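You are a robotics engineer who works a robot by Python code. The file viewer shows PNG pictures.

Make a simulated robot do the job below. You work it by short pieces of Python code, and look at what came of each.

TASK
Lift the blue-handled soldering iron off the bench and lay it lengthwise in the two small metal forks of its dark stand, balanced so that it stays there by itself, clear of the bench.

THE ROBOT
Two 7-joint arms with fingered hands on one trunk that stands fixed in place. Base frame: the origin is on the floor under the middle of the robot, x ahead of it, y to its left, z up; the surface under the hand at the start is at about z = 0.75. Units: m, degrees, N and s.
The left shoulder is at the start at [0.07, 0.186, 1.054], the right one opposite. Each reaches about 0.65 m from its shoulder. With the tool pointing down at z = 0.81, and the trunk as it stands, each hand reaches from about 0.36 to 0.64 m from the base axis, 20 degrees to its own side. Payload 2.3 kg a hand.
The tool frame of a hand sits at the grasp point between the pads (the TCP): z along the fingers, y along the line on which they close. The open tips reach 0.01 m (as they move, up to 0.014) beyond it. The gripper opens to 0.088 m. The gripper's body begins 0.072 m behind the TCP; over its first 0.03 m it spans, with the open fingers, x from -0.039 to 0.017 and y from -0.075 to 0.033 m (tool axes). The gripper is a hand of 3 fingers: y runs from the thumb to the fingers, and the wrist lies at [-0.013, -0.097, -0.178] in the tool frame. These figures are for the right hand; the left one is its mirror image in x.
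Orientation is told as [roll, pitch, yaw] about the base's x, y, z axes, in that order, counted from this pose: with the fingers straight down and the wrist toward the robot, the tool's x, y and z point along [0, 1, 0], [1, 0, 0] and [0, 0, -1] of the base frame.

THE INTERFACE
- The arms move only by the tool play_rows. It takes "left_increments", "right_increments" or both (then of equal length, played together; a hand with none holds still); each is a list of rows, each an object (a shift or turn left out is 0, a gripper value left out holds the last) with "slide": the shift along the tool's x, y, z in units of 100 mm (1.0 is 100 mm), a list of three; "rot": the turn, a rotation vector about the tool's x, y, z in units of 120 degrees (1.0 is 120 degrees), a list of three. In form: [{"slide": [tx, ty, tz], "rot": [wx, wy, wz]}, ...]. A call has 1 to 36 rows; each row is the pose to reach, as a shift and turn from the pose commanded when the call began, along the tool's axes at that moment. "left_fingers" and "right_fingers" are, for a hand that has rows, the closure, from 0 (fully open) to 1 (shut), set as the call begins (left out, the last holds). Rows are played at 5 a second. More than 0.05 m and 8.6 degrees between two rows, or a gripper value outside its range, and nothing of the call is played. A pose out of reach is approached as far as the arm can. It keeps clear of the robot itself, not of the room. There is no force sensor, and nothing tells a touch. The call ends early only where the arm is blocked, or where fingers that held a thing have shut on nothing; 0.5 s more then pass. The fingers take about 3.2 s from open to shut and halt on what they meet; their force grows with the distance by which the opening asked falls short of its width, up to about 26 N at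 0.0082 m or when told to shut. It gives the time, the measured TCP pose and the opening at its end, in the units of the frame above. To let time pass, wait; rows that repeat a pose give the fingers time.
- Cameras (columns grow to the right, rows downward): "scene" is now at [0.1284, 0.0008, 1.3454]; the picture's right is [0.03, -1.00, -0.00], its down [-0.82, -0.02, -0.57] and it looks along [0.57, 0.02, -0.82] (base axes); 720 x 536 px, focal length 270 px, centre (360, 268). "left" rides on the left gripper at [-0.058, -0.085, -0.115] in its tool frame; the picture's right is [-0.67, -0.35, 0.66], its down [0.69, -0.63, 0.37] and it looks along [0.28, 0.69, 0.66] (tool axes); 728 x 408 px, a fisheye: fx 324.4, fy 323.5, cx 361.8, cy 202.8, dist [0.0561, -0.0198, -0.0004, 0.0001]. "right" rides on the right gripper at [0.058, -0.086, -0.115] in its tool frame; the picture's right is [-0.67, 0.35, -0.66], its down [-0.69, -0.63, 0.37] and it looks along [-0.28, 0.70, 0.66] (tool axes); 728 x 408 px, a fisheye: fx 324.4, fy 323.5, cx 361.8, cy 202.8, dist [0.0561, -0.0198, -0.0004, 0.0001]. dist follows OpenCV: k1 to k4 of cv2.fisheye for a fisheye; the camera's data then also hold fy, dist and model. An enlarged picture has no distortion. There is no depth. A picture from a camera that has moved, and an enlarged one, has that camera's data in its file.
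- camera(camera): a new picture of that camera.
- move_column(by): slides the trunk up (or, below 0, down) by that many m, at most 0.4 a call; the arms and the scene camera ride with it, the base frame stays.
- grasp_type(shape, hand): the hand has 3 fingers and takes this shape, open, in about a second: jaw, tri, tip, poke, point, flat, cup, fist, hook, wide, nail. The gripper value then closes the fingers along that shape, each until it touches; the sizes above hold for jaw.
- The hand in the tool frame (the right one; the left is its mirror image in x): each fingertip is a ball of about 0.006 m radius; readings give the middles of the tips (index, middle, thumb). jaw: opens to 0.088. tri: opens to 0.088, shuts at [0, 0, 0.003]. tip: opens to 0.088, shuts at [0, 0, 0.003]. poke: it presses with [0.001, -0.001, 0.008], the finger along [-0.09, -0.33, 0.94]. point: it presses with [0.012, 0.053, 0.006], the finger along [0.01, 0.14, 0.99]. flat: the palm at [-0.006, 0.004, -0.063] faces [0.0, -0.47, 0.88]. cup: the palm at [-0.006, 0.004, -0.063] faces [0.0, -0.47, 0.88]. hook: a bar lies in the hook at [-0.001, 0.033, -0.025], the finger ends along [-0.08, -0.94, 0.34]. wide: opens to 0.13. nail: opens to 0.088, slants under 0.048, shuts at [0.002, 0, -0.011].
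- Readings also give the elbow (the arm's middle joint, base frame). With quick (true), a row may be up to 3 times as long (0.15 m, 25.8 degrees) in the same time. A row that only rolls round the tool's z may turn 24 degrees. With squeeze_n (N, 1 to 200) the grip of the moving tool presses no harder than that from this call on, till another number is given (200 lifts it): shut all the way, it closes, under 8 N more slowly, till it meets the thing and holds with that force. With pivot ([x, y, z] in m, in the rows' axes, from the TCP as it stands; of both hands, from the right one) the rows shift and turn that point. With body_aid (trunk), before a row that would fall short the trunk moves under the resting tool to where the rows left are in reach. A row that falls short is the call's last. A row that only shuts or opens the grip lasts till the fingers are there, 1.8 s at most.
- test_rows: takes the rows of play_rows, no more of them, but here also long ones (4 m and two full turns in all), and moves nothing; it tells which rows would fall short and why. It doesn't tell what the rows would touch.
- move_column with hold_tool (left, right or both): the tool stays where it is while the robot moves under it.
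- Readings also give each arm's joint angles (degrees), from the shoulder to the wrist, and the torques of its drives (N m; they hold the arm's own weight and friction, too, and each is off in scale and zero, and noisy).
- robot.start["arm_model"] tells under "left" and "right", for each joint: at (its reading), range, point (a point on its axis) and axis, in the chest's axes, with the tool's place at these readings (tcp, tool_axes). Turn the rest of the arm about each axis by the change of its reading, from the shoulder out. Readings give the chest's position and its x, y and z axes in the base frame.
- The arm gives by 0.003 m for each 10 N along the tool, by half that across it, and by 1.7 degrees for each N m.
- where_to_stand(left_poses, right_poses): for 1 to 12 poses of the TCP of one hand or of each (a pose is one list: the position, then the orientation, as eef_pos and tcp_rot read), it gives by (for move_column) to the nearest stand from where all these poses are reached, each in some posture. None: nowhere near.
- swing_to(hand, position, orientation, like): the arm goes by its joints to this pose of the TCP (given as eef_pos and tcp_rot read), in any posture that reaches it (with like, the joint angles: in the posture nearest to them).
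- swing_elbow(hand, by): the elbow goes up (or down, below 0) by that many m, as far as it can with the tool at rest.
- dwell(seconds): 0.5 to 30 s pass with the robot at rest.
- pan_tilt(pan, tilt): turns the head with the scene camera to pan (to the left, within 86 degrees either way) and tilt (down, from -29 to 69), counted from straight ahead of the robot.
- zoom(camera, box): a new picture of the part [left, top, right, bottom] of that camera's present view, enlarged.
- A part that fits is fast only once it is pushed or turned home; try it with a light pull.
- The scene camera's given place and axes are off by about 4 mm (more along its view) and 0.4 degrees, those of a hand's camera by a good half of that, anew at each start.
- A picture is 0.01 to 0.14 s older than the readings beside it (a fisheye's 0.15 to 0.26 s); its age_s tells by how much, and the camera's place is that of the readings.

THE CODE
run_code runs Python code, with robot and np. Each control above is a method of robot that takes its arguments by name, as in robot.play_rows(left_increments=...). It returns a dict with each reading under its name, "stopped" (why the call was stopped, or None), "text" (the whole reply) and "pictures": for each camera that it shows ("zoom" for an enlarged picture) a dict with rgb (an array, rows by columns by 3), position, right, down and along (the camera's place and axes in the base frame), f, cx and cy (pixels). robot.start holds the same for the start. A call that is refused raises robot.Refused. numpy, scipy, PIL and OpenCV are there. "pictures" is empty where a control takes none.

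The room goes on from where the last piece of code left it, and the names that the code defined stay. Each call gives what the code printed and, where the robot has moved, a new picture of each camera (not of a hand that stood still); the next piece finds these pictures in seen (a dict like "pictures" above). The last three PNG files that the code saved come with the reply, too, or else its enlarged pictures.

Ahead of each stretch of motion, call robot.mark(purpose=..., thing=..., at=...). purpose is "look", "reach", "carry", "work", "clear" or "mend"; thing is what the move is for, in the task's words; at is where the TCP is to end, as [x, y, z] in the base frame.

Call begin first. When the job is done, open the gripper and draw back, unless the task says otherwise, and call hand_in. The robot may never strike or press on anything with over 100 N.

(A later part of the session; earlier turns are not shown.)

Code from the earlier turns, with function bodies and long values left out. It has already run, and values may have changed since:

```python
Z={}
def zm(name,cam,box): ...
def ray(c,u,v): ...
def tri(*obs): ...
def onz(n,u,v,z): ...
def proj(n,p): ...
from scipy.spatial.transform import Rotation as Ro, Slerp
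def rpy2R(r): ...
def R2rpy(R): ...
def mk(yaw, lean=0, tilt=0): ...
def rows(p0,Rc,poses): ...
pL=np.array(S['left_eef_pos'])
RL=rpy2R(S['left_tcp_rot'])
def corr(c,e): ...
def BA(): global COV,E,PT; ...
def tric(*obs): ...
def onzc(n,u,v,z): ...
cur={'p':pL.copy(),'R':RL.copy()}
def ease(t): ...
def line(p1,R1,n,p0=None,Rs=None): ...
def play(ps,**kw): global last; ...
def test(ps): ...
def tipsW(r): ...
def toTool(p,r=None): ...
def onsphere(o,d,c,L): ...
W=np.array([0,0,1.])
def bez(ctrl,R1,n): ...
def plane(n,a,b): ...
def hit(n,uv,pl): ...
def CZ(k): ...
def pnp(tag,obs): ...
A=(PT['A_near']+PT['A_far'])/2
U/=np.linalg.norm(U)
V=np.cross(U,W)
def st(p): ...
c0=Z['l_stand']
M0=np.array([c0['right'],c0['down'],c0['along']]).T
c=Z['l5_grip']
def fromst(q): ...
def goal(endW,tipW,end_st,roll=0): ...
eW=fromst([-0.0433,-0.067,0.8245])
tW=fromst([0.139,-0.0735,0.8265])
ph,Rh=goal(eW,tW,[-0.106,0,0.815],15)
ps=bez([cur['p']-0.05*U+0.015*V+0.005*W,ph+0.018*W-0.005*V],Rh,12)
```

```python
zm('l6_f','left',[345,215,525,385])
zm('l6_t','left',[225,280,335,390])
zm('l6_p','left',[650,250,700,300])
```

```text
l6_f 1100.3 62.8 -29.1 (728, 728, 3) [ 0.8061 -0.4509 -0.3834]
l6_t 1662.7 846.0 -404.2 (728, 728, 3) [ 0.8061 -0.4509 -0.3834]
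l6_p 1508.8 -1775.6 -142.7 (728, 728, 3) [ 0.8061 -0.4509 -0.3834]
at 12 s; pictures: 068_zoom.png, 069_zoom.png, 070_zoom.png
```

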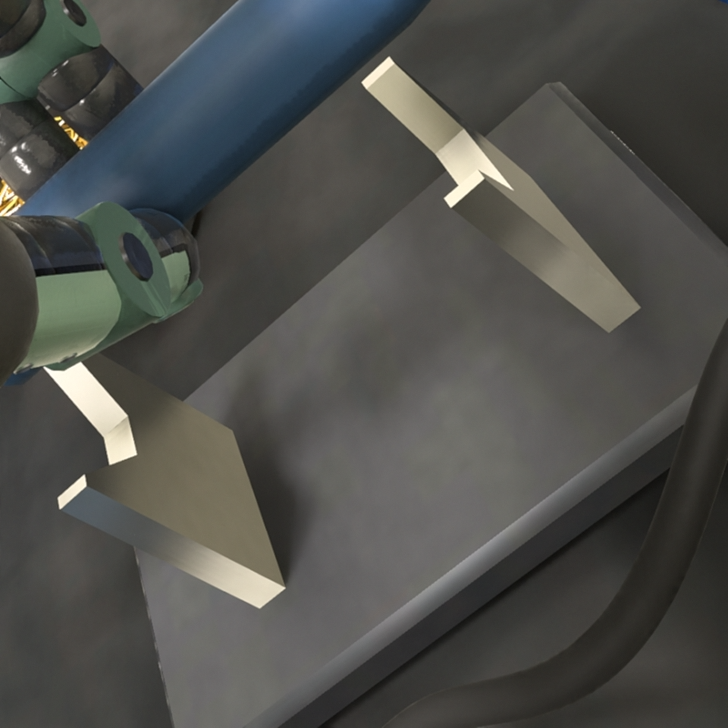

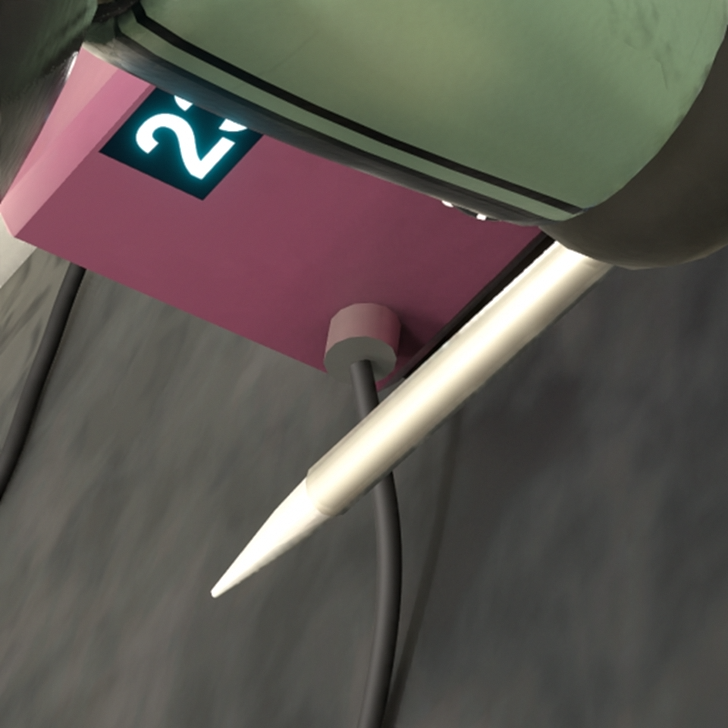

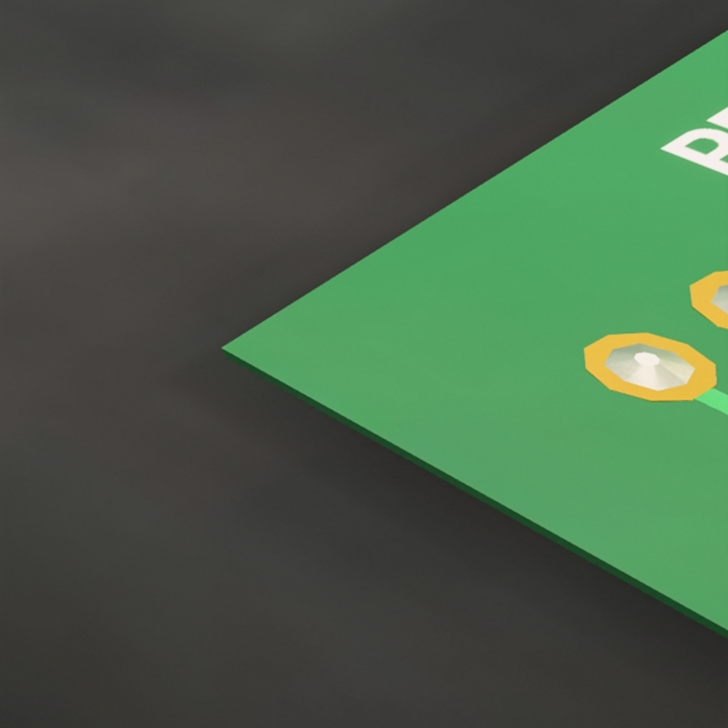

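```python
pnp('l6',[('l6_f','A_near',72.5,492),('l6_f','B_near',464,190),('l6_f','B_far',377,72),('l6_f','A_foot',285,587),('l6_f','B_foot',640,308),('l6_t','d1',101,152),('l6_t','d4',204,200),('l6_p','p1',222,348)])
pnp('r6',[('r6','B_near',385.5,502),('r6','B_far',502,505),('r6','B_foot',337,561)])
pnp('s6',[('s6','B_near',428,342),('s6','B_foot',398,393)])
e=tric(('l6_all',594,135),('r6',465,588),('s6',551,356));print(st(e[0]),e[1])
t=tric(('l6_t',214,595),('s6',152,38));print(st(t[0]),t[1],np.linalg.norm(t[0]-e[0]))
print(st(cur['p']),st(last['left_eef_pos']))
pl2=plane('l6_all',(55,628),(594,135))
for uv in [(447,255),(455,400),(460,505)]:print(st(hit('r6',uv,pl2)))
```

```text
l6 shift [0.5175 2.4666 1.9159] [-0.4027  0.368   0.3115] res 1.1369104409277213
r6 shift [-0.2312  0.1842  0.6238] [ 0.0059  0.0554 -0.1129] res 0.2848210297344167
s6 shift [-0.0103  0.2499 -0.5143] [ 0.0006  0.0107 -0.0429] res 0.39862245087886095
[-0.1071 -0.009   0.8325] [0.3554 0.1838 0.1745]
[ 0.0744 -0.0028  0.8336] [0.1312 0.1312] 0.18162069107616766
[-0.0428 -0.0045  0.8368] [-0.045  -0.0059  0.8366]
[-0.0164 -0.0054  0.8325]
[-0.0578 -0.0069  0.8323]
[-0.0859 -0.0082  0.8324]
at 12 s; pictures: none, as the robot has not moved
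```

```python
pf,Rf=goal(e[0],t[0],[-0.1058,0,0.7968],0)
print(pf,R2rpy(Rf))
ps=bez([pf+0.028*W,pf+0.015*W,pf],Rf,9)
if test(ps):
    robot.mark(purpose='carry',thing='blue-handled soldering iron',at=list(pf))
    play(ps)
    zm('l7_all','left',[215,120,520,400])
    zm('r7','right',[160,110,260,250])
    zm('s7','scene',[410,255,510,345])
```

```text
[ 0.4313 -0.2288  0.8007] [ -0.4883 -20.0077 -45.0355]
every row is in reach
left fingertips at the last pose, as now bent (base frame): [[0.433, -0.239, 0.802], [0.443, -0.231, 0.802], [0.422, -0.22, 0.795]]
time: 14.4
left_eef_pos: [0.4304, -0.2291, 0.8019]
left_tcp_rot: [-0.6, -20.2, -44.9]
left_width: 0.0113
left_shape: jaw
left_fingertips: [[-0.0051, 0.0098, 0.0027], [0.008, 0.0109, 0.003], [-0.0008, -0.0128, 0.002]]
left_joint angles: [83.2, -23.2, 62.3, 56.1, 32.9, 30.5, -97.1]
left_joint torques: [5.83, -1.59, 2.18, -1.1, -0.27, -0.24, 0.02]
left_elbow: [0.267, 0.0793, 1.0182]
right_eef_pos: [0.3147, -0.3143, 1.0122]
right_tcp_rot: [0.1, 0.1, 0.0]
right_width: 0.0879
right_shape: jaw
right_fingertips: [[0.0046, 0.0487, 0.003], [-0.0081, 0.05, 0.0027], [-0.0002, -0.05, 0.0012]]
right_joint angles: [159.7, -19.0, -65.4, 126.0, -109.7, 63.0, 84.5]
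right_joint torques: [2.96, -0.41, -1.2, -2.13, 0.35, 0.08, 0.0]
right_elbow: [0.1575, -0.1318, 1.2594]
left joints allow a turn about the tool's z of: [10.0, -10.0]
trunk travel left (down, up): [-0.612, 0.228]
chest position: [0.0046, -0.002, 1.0552]
chest axes: [[1.0, 0.0, -0.0043], [0.0, 1.0, 0.0024], [0.0043, -0.0024, 1.0]]
head pan, tilt: [1.7, 55.2]
aim [ 0.4313 -0.2288  0.8007] [ -0.4883 -20.0077 -45.0355] stopped None
l7_all 638.5 347.9 216.0 (728, 728, 3) [ 0.8194 -0.4246 -0.3851]
r7 1462.7 1127.1 486.0 (728, 728, 3) [ 0.6944 -0.2825 -0.6619]
s7 1608.8 -235.6 77.4 (536, 720, 3) [ 0.5667  0.0193 -0.8237]
at 14 s; pictures: scene, left, 073_zoom.png, 074_zoom.png, 075_zoom.png
```

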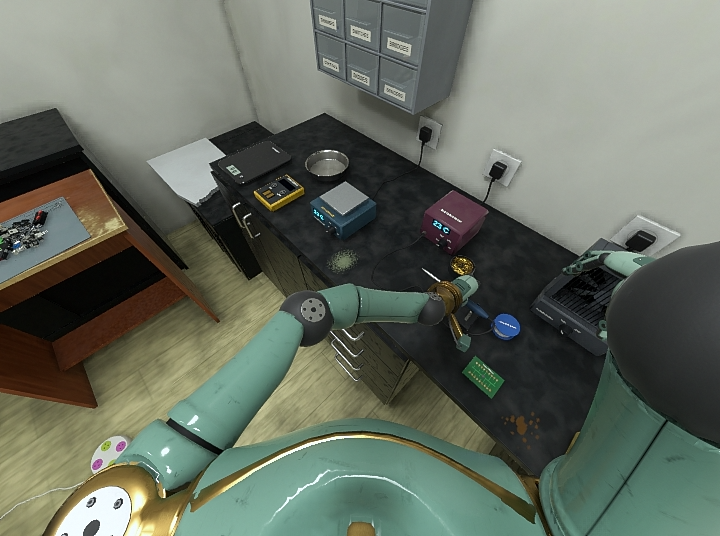

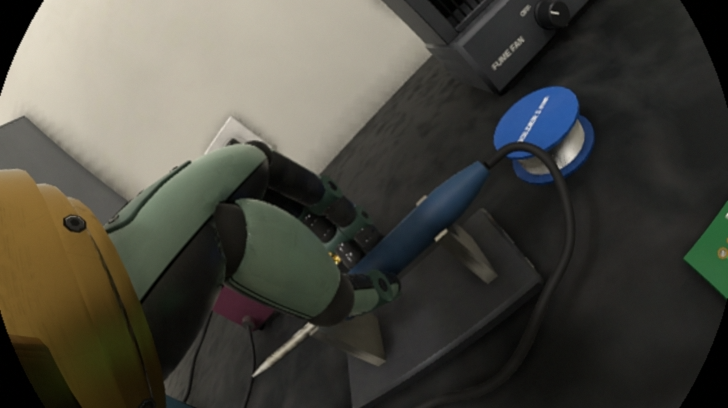

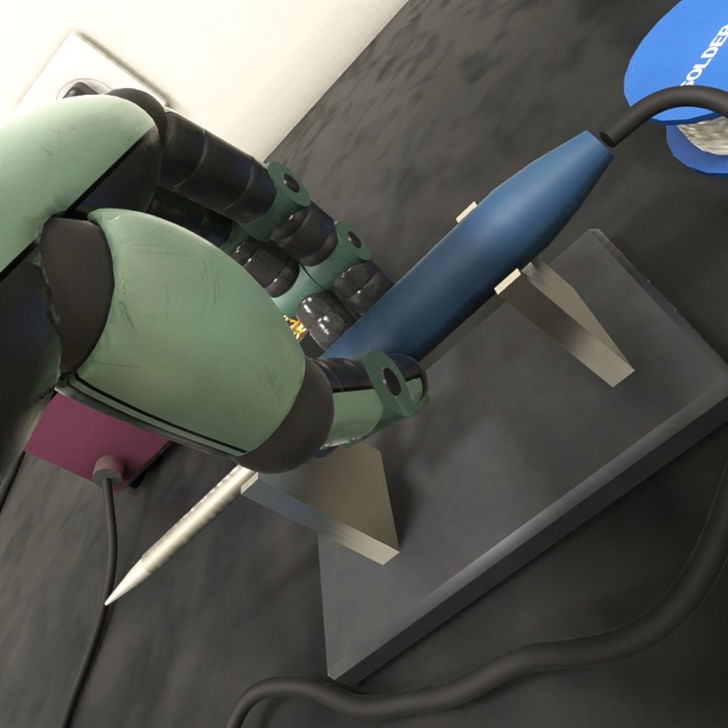

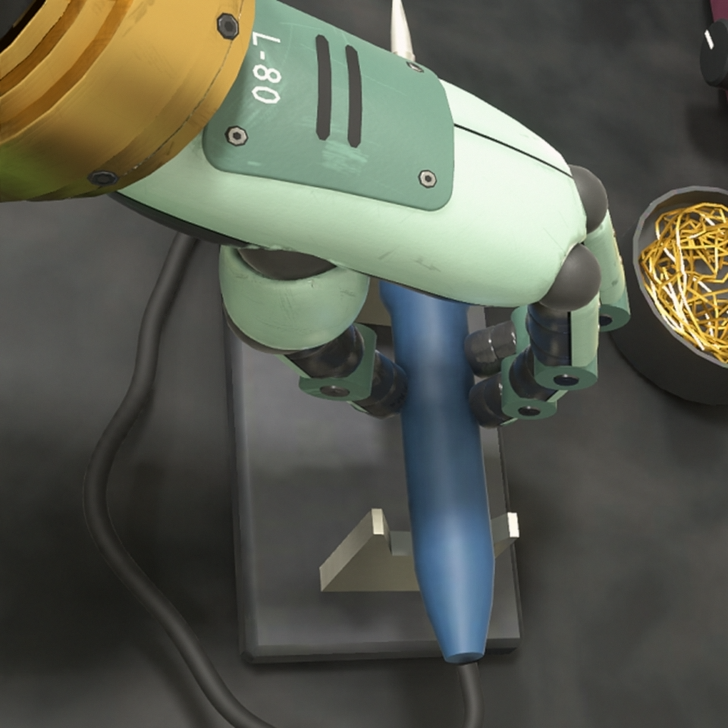

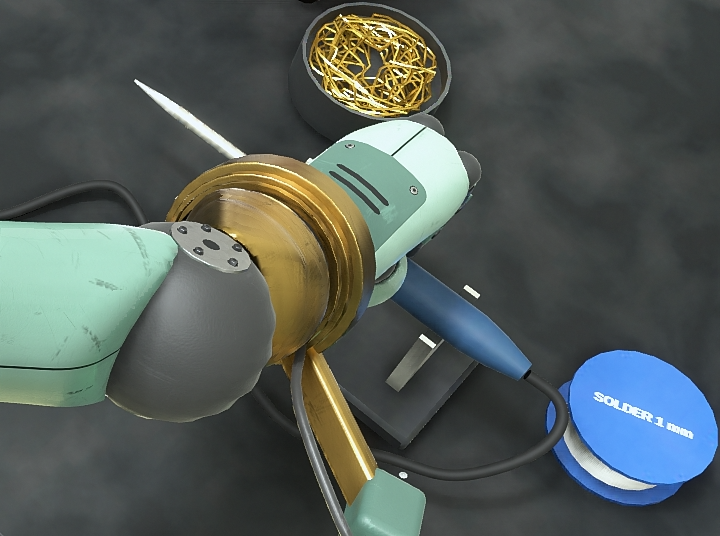

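```python
pnp('l7',[('l7_all','B_near',507.5,281),('l7_all','B_far',466,212),('l7_all','A_foot',399,551),('l7_all','B_foot',634,371),('l7_all','A_near',249,484)])
pnp('r7',[('r7','B_near',377.5,521.5),('r7','B_far',513,525),('r7','B_foot',321,590)])
pnp('s7',[('s7','B_near',427.5,341),('s7','B_far',472,292),('s7','B_foot',398,392)])
e=tric(('l7_all',600,144),('r7',465,657),('s7',524,373));print(st(e[0]),e[1])
t=tric(('l7_all',106,603),('s7',135,80));print(st(t[0]),t[1],np.linalg.norm(t[0]-e[0]))
zm('l7_A','left',[290,295,385,375])
zm('l7_B','left',[405,175,485,265])
```

```text
l7 shift [0.0243 2.1141 1.5897] [-0.1622 -0.0213  0.099 ] res 0.9474947062165029
r7 shift [-0.3309  0.5508  0.8261] [ 0.0121  0.0445 -0.1672] res 0.3440474653639285
s7 shift [-0.2151  0.1676  0.0791] [ 0.0063  0.0099 -0.0589] res 0.4301224231098786
[-0.1047  0.0019  0.7983] [0.1737 0.1848 0.3327]
[0.0772 0.001  0.7972] [0.0484 0.0484] 0.18183409386192181
l7_A 2256.9 552.4 -629.8 (728, 728, 3) [ 0.8194 -0.4246 -0.3851]
l7_B 2487.7 -300.8 223.3 (728, 728, 3) [ 0.8194 -0.4246 -0.3851]
at 14 s; pictures: 077_zoom.png, 078_zoom.png
```

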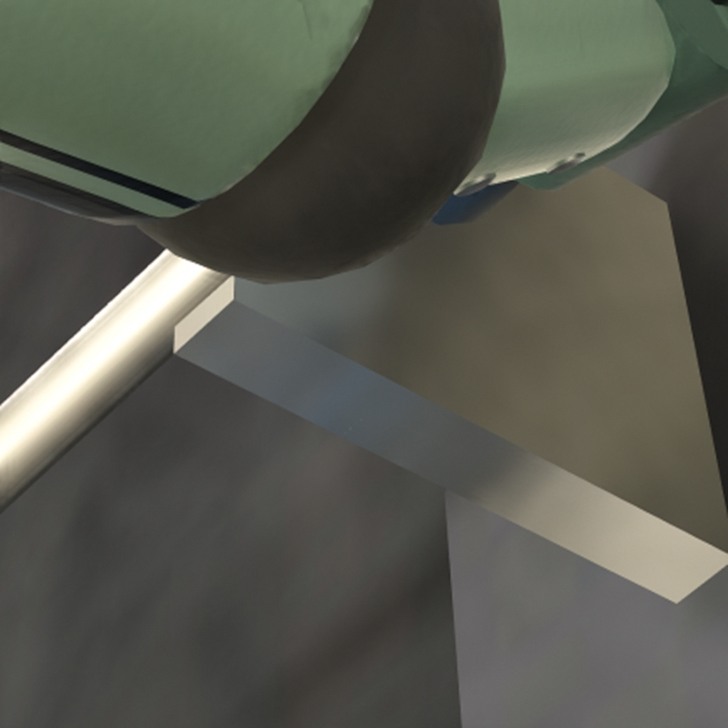

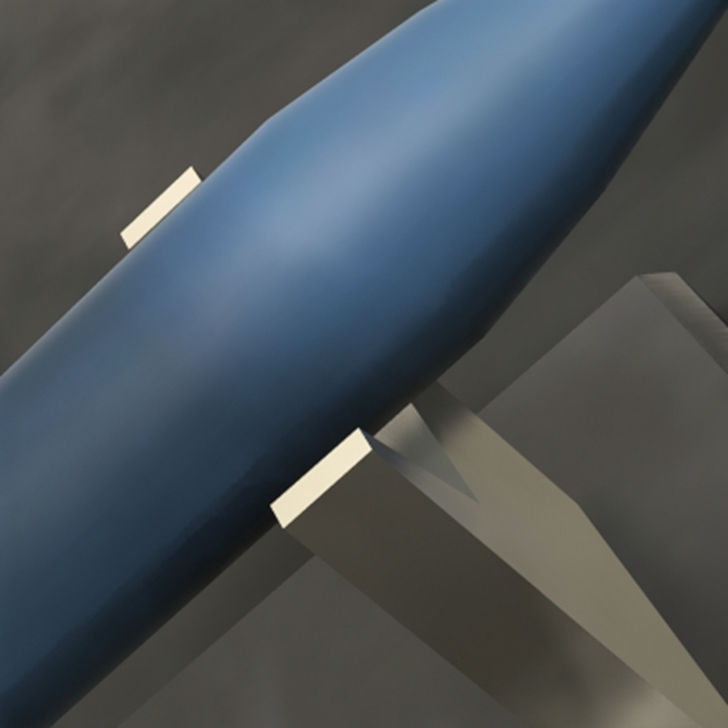

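```python
pd=cur['p']-0.0026*W-0.0015*V
robot.mark(purpose='carry',thing='blue-handled soldering iron',at=list(pd))
play(line(pd,cur['R'],2))
robot.mark(purpose='clear',thing='blue-handled soldering iron',at=list(pd))
play([(cur['p'],cur['R'])],left_fingers=0.52)
zm('l8_all','left',[215,120,520,400])
zm('r8','right',[150,90,260,250])
zm('s8','scene',[410,255,510,345])
```

```text
time: 15.0
left_eef_pos: [0.4285, -0.2278, 0.7993]
left_tcp_rot: [-0.4, -20.2, -45.1]
left_width: 0.0114
left_shape: jaw
left_fingertips: [[-0.0051, 0.0098, 0.0027], [0.008, 0.0109, 0.003], [-0.0008, -0.0128, 0.002]]
left_joint angles: [82.8, -22.6, 62.4, 57.3, 31.3, 31.1, -96.1]
left_joint torques: [4.96, -0.69, 1.68, -0.45, -0.02, -0.15, 0.01]
left_elbow: [0.2726, 0.0811, 1.0158]
right_eef_pos: [0.3144, -0.3142, 1.0124]
right_tcp_rot: [0.1, 0.1, 0.0]
right_width: 0.0879
right_shape: jaw
right_fingertips: [[0.0046, 0.0487, 0.003], [-0.0081, 0.05, 0.0027], [-0.0002, -0.05, 0.0012]]
right_joint angles: [159.7, -19.0, -65.4, 126.0, -109.7, 63.0, 84.5]
right_joint torques: [2.49, 0.07, -0.98, -2.18, 0.42, 0.02, -0.01]
right_elbow: [0.1575, -0.1318, 1.2594]
left joints allow a turn about the tool's z of: [10.0, -10.0]
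trunk travel left (down, up): [-0.612, 0.228]
chest position: [0.0042, -0.0019, 1.0553]
chest axes: [[1.0, 0.0, -0.0039], [0.0, 1.0, 0.0024], [0.0039, -0.0024, 1.0]]
head pan, tilt: [1.7, 55.2]
aim [ 0.4303 -0.2277  0.7981] [ -0.4883 -20.0077 -45.0355] stopped None
time: 16.4
left_eef_pos: [0.4292, -0.2271, 0.7975]
left_tcp_rot: [-0.5, -20.1, -45.1]
left_width: 0.0407
left_shape: jaw
left_fingertips: [[-0.0064, 0.027, 0.0029], [0.0083, 0.0282, 0.0037], [-0.0008, -0.0278, 0.0015]]
left_joint angles: [82.7, -22.6, 62.4, 57.1, 31.4, 31.0, -96.1]
left_joint torques: [5.97, -1.24, 2.17, -0.78, -0.3, -0.13, 0.04]
left_elbow: [0.2726, 0.0811, 1.0158]
right_eef_pos: [0.3147, -0.3143, 1.0122]
right_tcp_rot: [0.1, 0.1, 0.1]
right_width: 0.0879
right_shape: jaw
right_fingertips: [[0.0046, 0.0487, 0.003], [-0.0081, 0.05, 0.0027], [-0.0002, -0.05, 0.0012]]
right_joint angles: [159.7, -19.0, -65.4, 125.9, -109.7, 63.0, 84.5]
right_joint torques: [2.69, -0.24, -1.06, -2.1, 0.34, 0.08, 0.01]
right_elbow: [0.1575, -0.1318, 1.2594]
left joints allow a turn about the tool's z of: [10.0, -10.0]
trunk travel left (down, up): [-0.612, 0.228]
chest position: [0.0044, -0.0019, 1.0552]
chest axes: [[1.0, 0.0, -0.0042], [0.0, 1.0, 0.0024], [0.0042, -0.0024, 1.0]]
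head pan, tilt: [1.7, 55.2]
aim [ 0.4303 -0.2277  0.7981] [ -0.4883 -20.0077 -45.0355] stopped None
l8_all 638.5 347.9 216.0 (728, 728, 3) [ 0.8195 -0.4251 -0.3843]
r8 1248.6 1051.7 518.7 (728, 728, 3) [ 0.6944 -0.2824 -0.6618]
s8 1608.8 -235.6 77.4 (536, 720, 3) [ 0.5669  0.0193 -0.8236]
at 16 s; pictures: scene, left, 081_zoom.png, 082_zoom.png, 083_zoom.png
```

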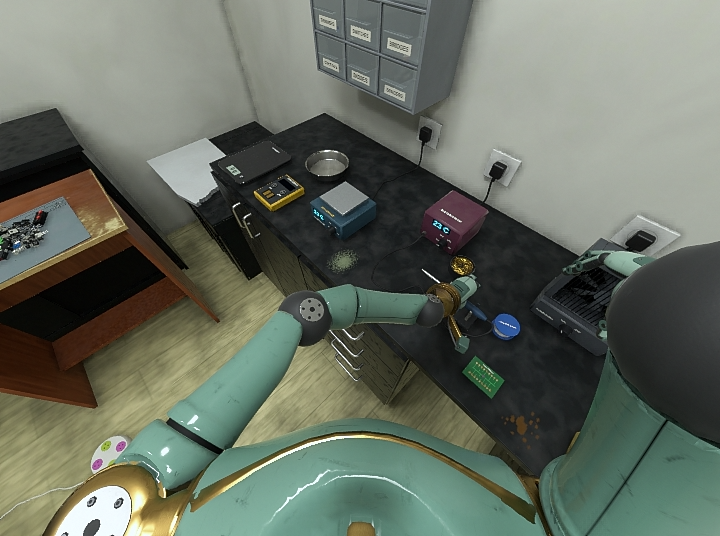

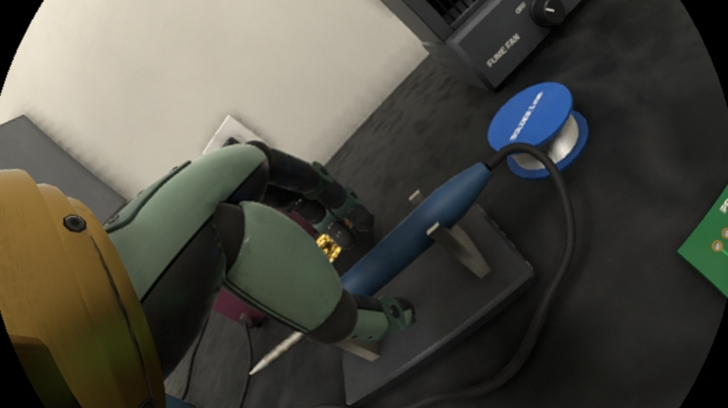

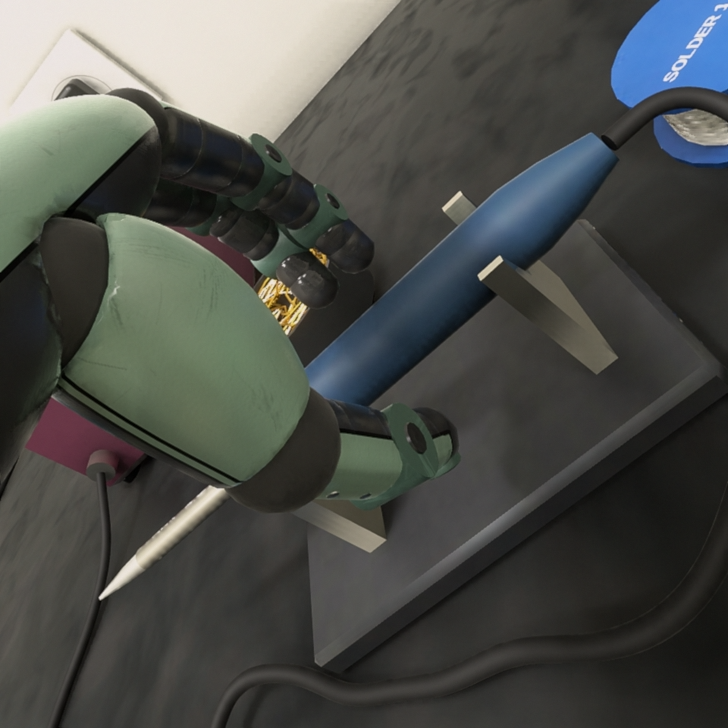

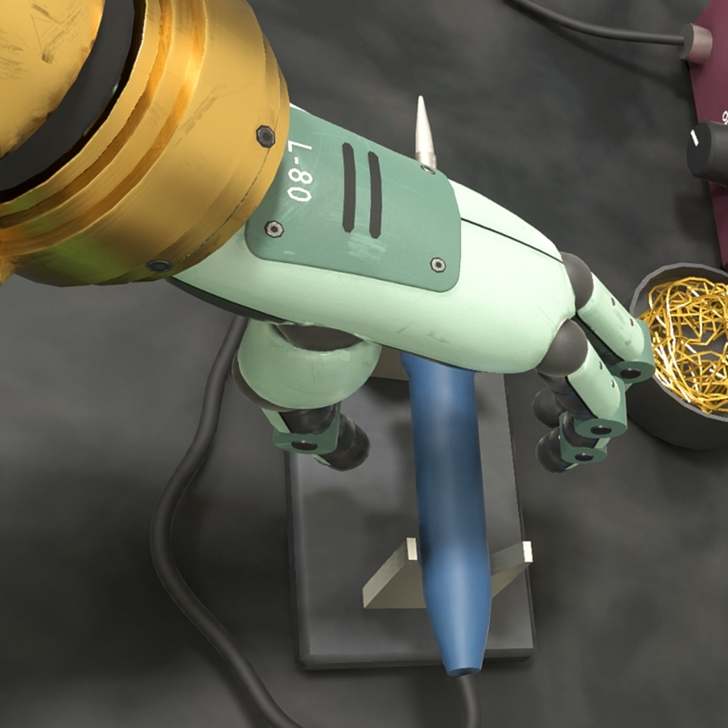

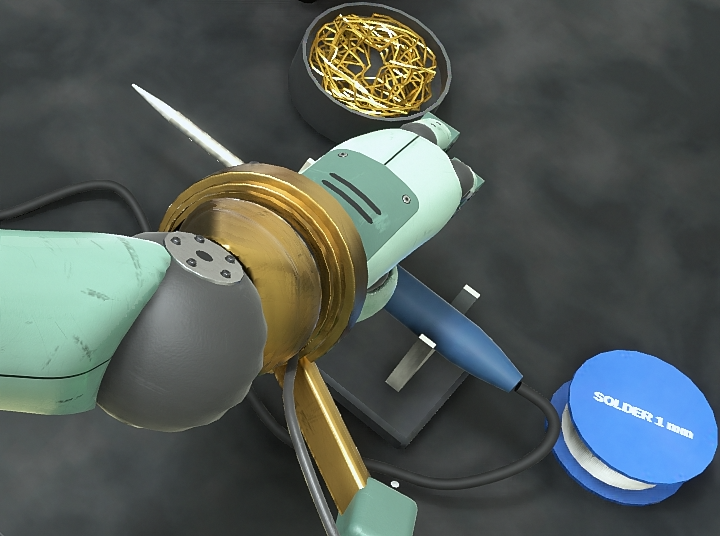

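```python
out=np.array([0.41,-0.11,0.92])
ps=bez([cur['p']-0.06*cur['R'][:,2],cur['p']-0.11*cur['R'][:,2],out],mk(-40,10),12)
if test(ps):
    robot.mark(purpose='clear',thing='blue-handled soldering iron',at=list(out))
    play(ps,left_fingers=0.0,squeeze_n=200)
    zm('r9','right',[150,90,260,250])
    zm('s9','scene',[410,255,510,345])
    zm('l9','left',[340,110,540,320])
```

```text
every row is in reach
left fingertips at the last pose, as now bent (base frame): [[0.425, -0.132, 0.922], [0.435, -0.12, 0.921], [0.388, -0.092, 0.913]]
time: 19.1
left_eef_pos: [0.4093, -0.111, 0.921]
left_tcp_rot: [-0.2, -10.4, -40.1]
left_width: 0.0809
left_shape: jaw
left_fingertips: [[-0.005, 0.0488, 0.002], [0.0097, 0.0502, 0.0043], [0.0001, -0.05, 0.001]]
left_joint angles: [114.1, 4.9, 70.9, 99.9, 63.1, 45.6, -105.4]
left_joint torques: [6.23, -0.13, 2.69, -1.5, -0.27, -0.11, 0.0]
left_elbow: [0.2821, 0.1834, 1.1384]
right_eef_pos: [0.3147, -0.3142, 1.0122]
right_tcp_rot: [0.1, 0.1, 0.1]
right_width: 0.0879
right_shape: jaw
right_fingertips: [[0.0046, 0.0487, 0.003], [-0.0081, 0.05, 0.0027], [-0.0002, -0.05, 0.0012]]
right_joint angles: [159.7, -18.7, -65.5, 125.6, -109.8, 63.1, 84.6]
right_joint torques: [2.9, -0.33, -1.21, -2.07, 0.33, 0.08, -0.01]
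right_elbow: [0.1588, -0.1315, 1.2579]
left joints allow a turn about the tool's z of: [20.0, -70.0]
trunk travel left (down, up): [-0.612, 0.228]
chest position: [0.0047, -0.0011, 1.0536]
chest axes: [[1.0, 0.0, -0.0042], [0.0, 1.0, 0.0012], [0.0042, -0.0012, 1.0]]
head pan, tilt: [1.7, 55.2]
aim [ 0.41 -0.11  0.92] [  0. -10. -40.] stopped None
r9 1248.6 1051.7 518.7 (728, 728, 3) [ 0.6942 -0.2822 -0.6621]
s9 1608.8 -235.6 77.4 (536, 720, 3) [ 0.5668  0.0183 -0.8236]
l9 988.2 87.9 318.6 (728, 728, 3) [ 0.7963 -0.301  -0.5248]
at 19 s; pictures: scene, left, 087_zoom.png, 088_zoom.png, 089_zoom.png
```

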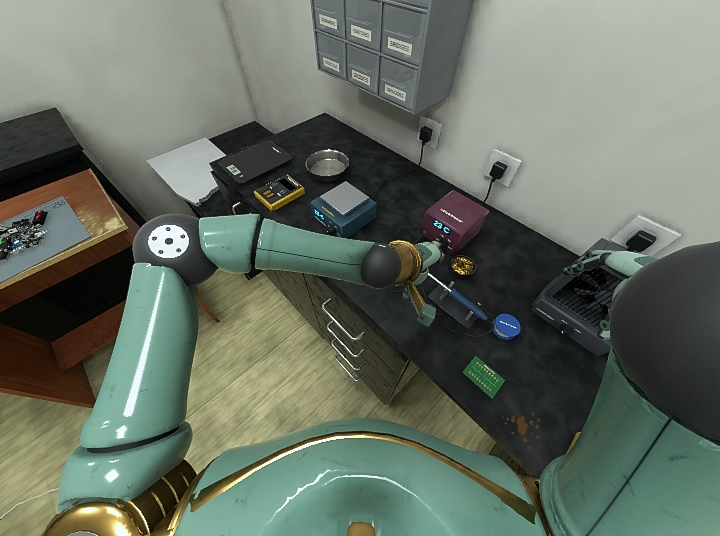

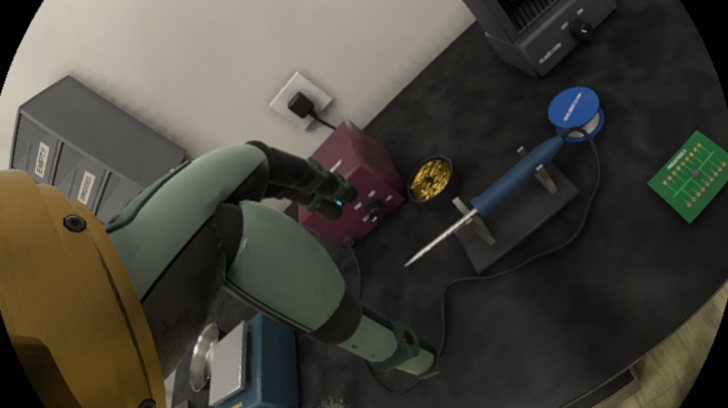

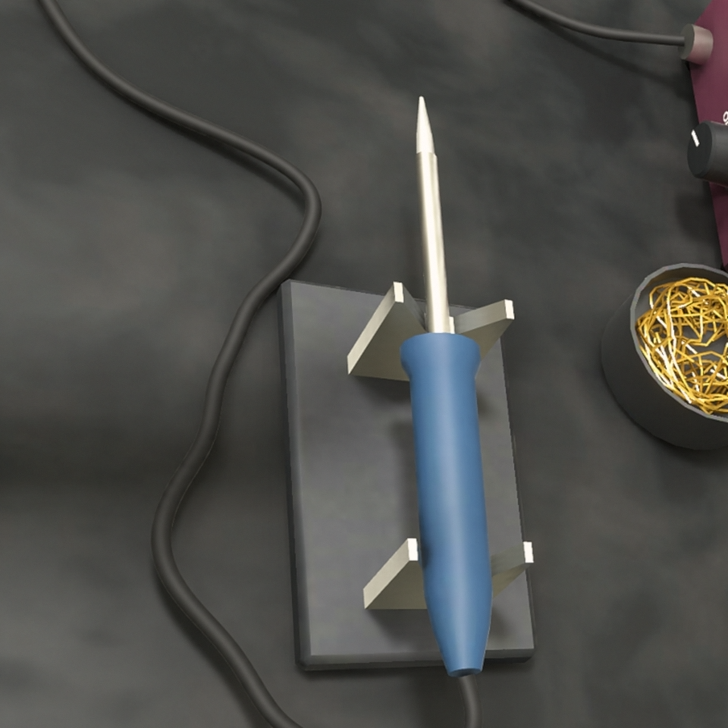

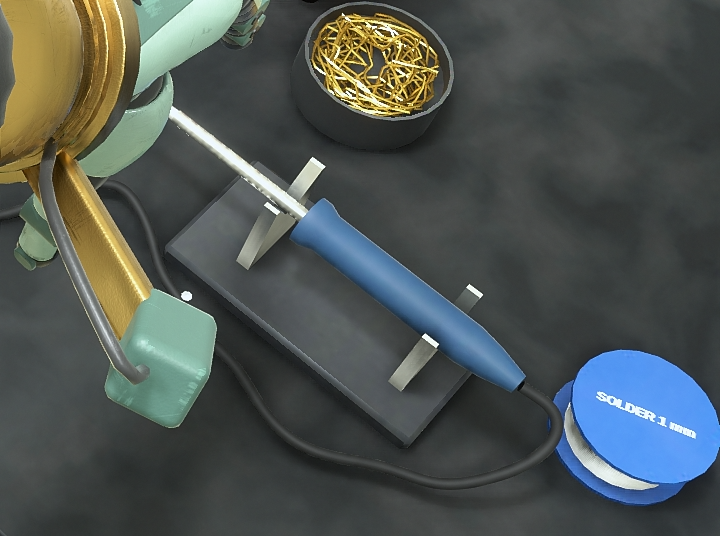

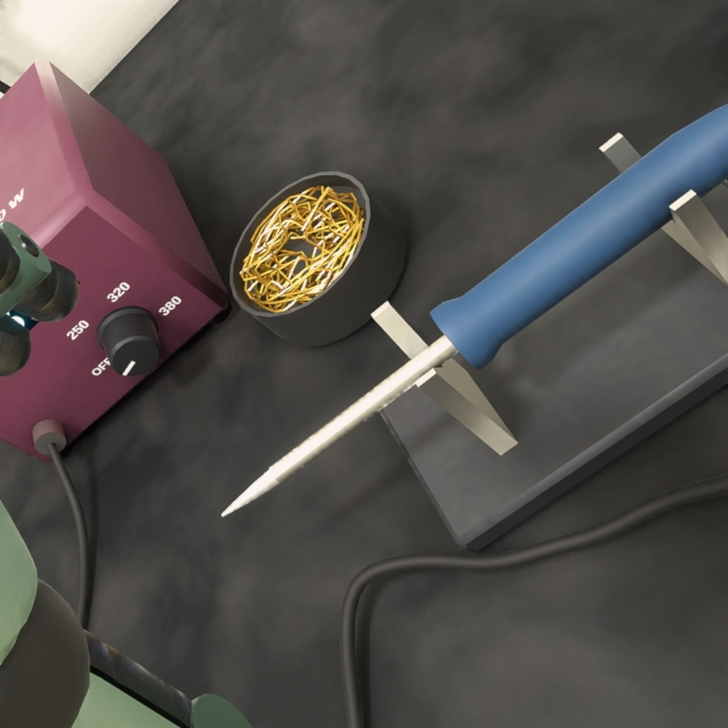

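```python
robot.dwell(seconds=2)
zm('ra','right',[150,90,260,250])
pnp('r9',[('r9','A_near',398,292),('r9','A_far',509,309),('r9','B_near',412,549),('r9','B_far',528,552),('r9','B_foot',364,608)])
pnp('s9',[('s9','A_near',272,208),('s9','A_far',318,163),('s9','B_near',431,341),('s9','B_far',475,291),('s9','B_foot',401,391)])
pnp('l9',[('l9','A_far',380,309),('l9','B_near',683,200),('l9','B_far',611,142),('l9','A_foot',518,443),('l9','t380',170,307)])
t=tric(('l9',223,515),('r9',421,97));c=tric(('l9',452,343),('s9',305,216));print(st(t[0]),t[1],st(c[0]),c[1])
def cen(k):
    a=Z[k]['rgb'].astype(int);m=(a[...,2]>a[...,0]+30);return np.argwhere(m).mean(0)
print(cen('r9'),cen('ra'))
```

```text
ra 1248.6 1051.7 518.7 (728, 728, 3) [ 0.6943 -0.2825 -0.6619]
r9 shift [-0.5042  0.2234  0.5636] [-0.007   0.0541 -0.0086] res 0.2255049143279848
s9 shift [ 0.1956  0.1392 -0.0197] [-0.0185  0.0095 -0.028 ] res 0.4447061746467398
l9 shift [ 0.0392 -1.2441 -0.1267] [ 0.1107  0.0516 -0.1301] res 0.4632102711268544
[ 0.0766 -0.0005  0.7959] [0.2205 0.2205] [-0.0089 -0.      0.7936] [0.0382 0.0382]
[492.9641 450.7153] [492.3438 450.1613]
at 23 s; pictures: scene, 092_zoom.png
```

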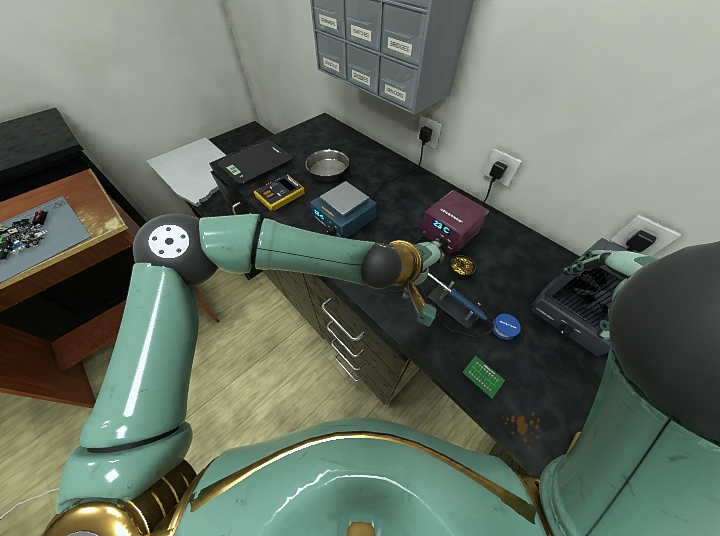

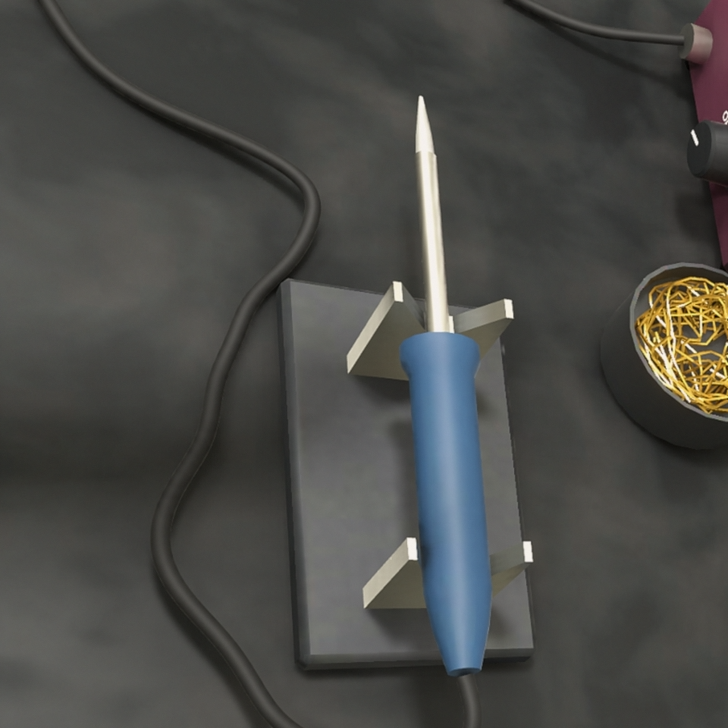

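Request:
hand_in()

```text
Handed in.
```

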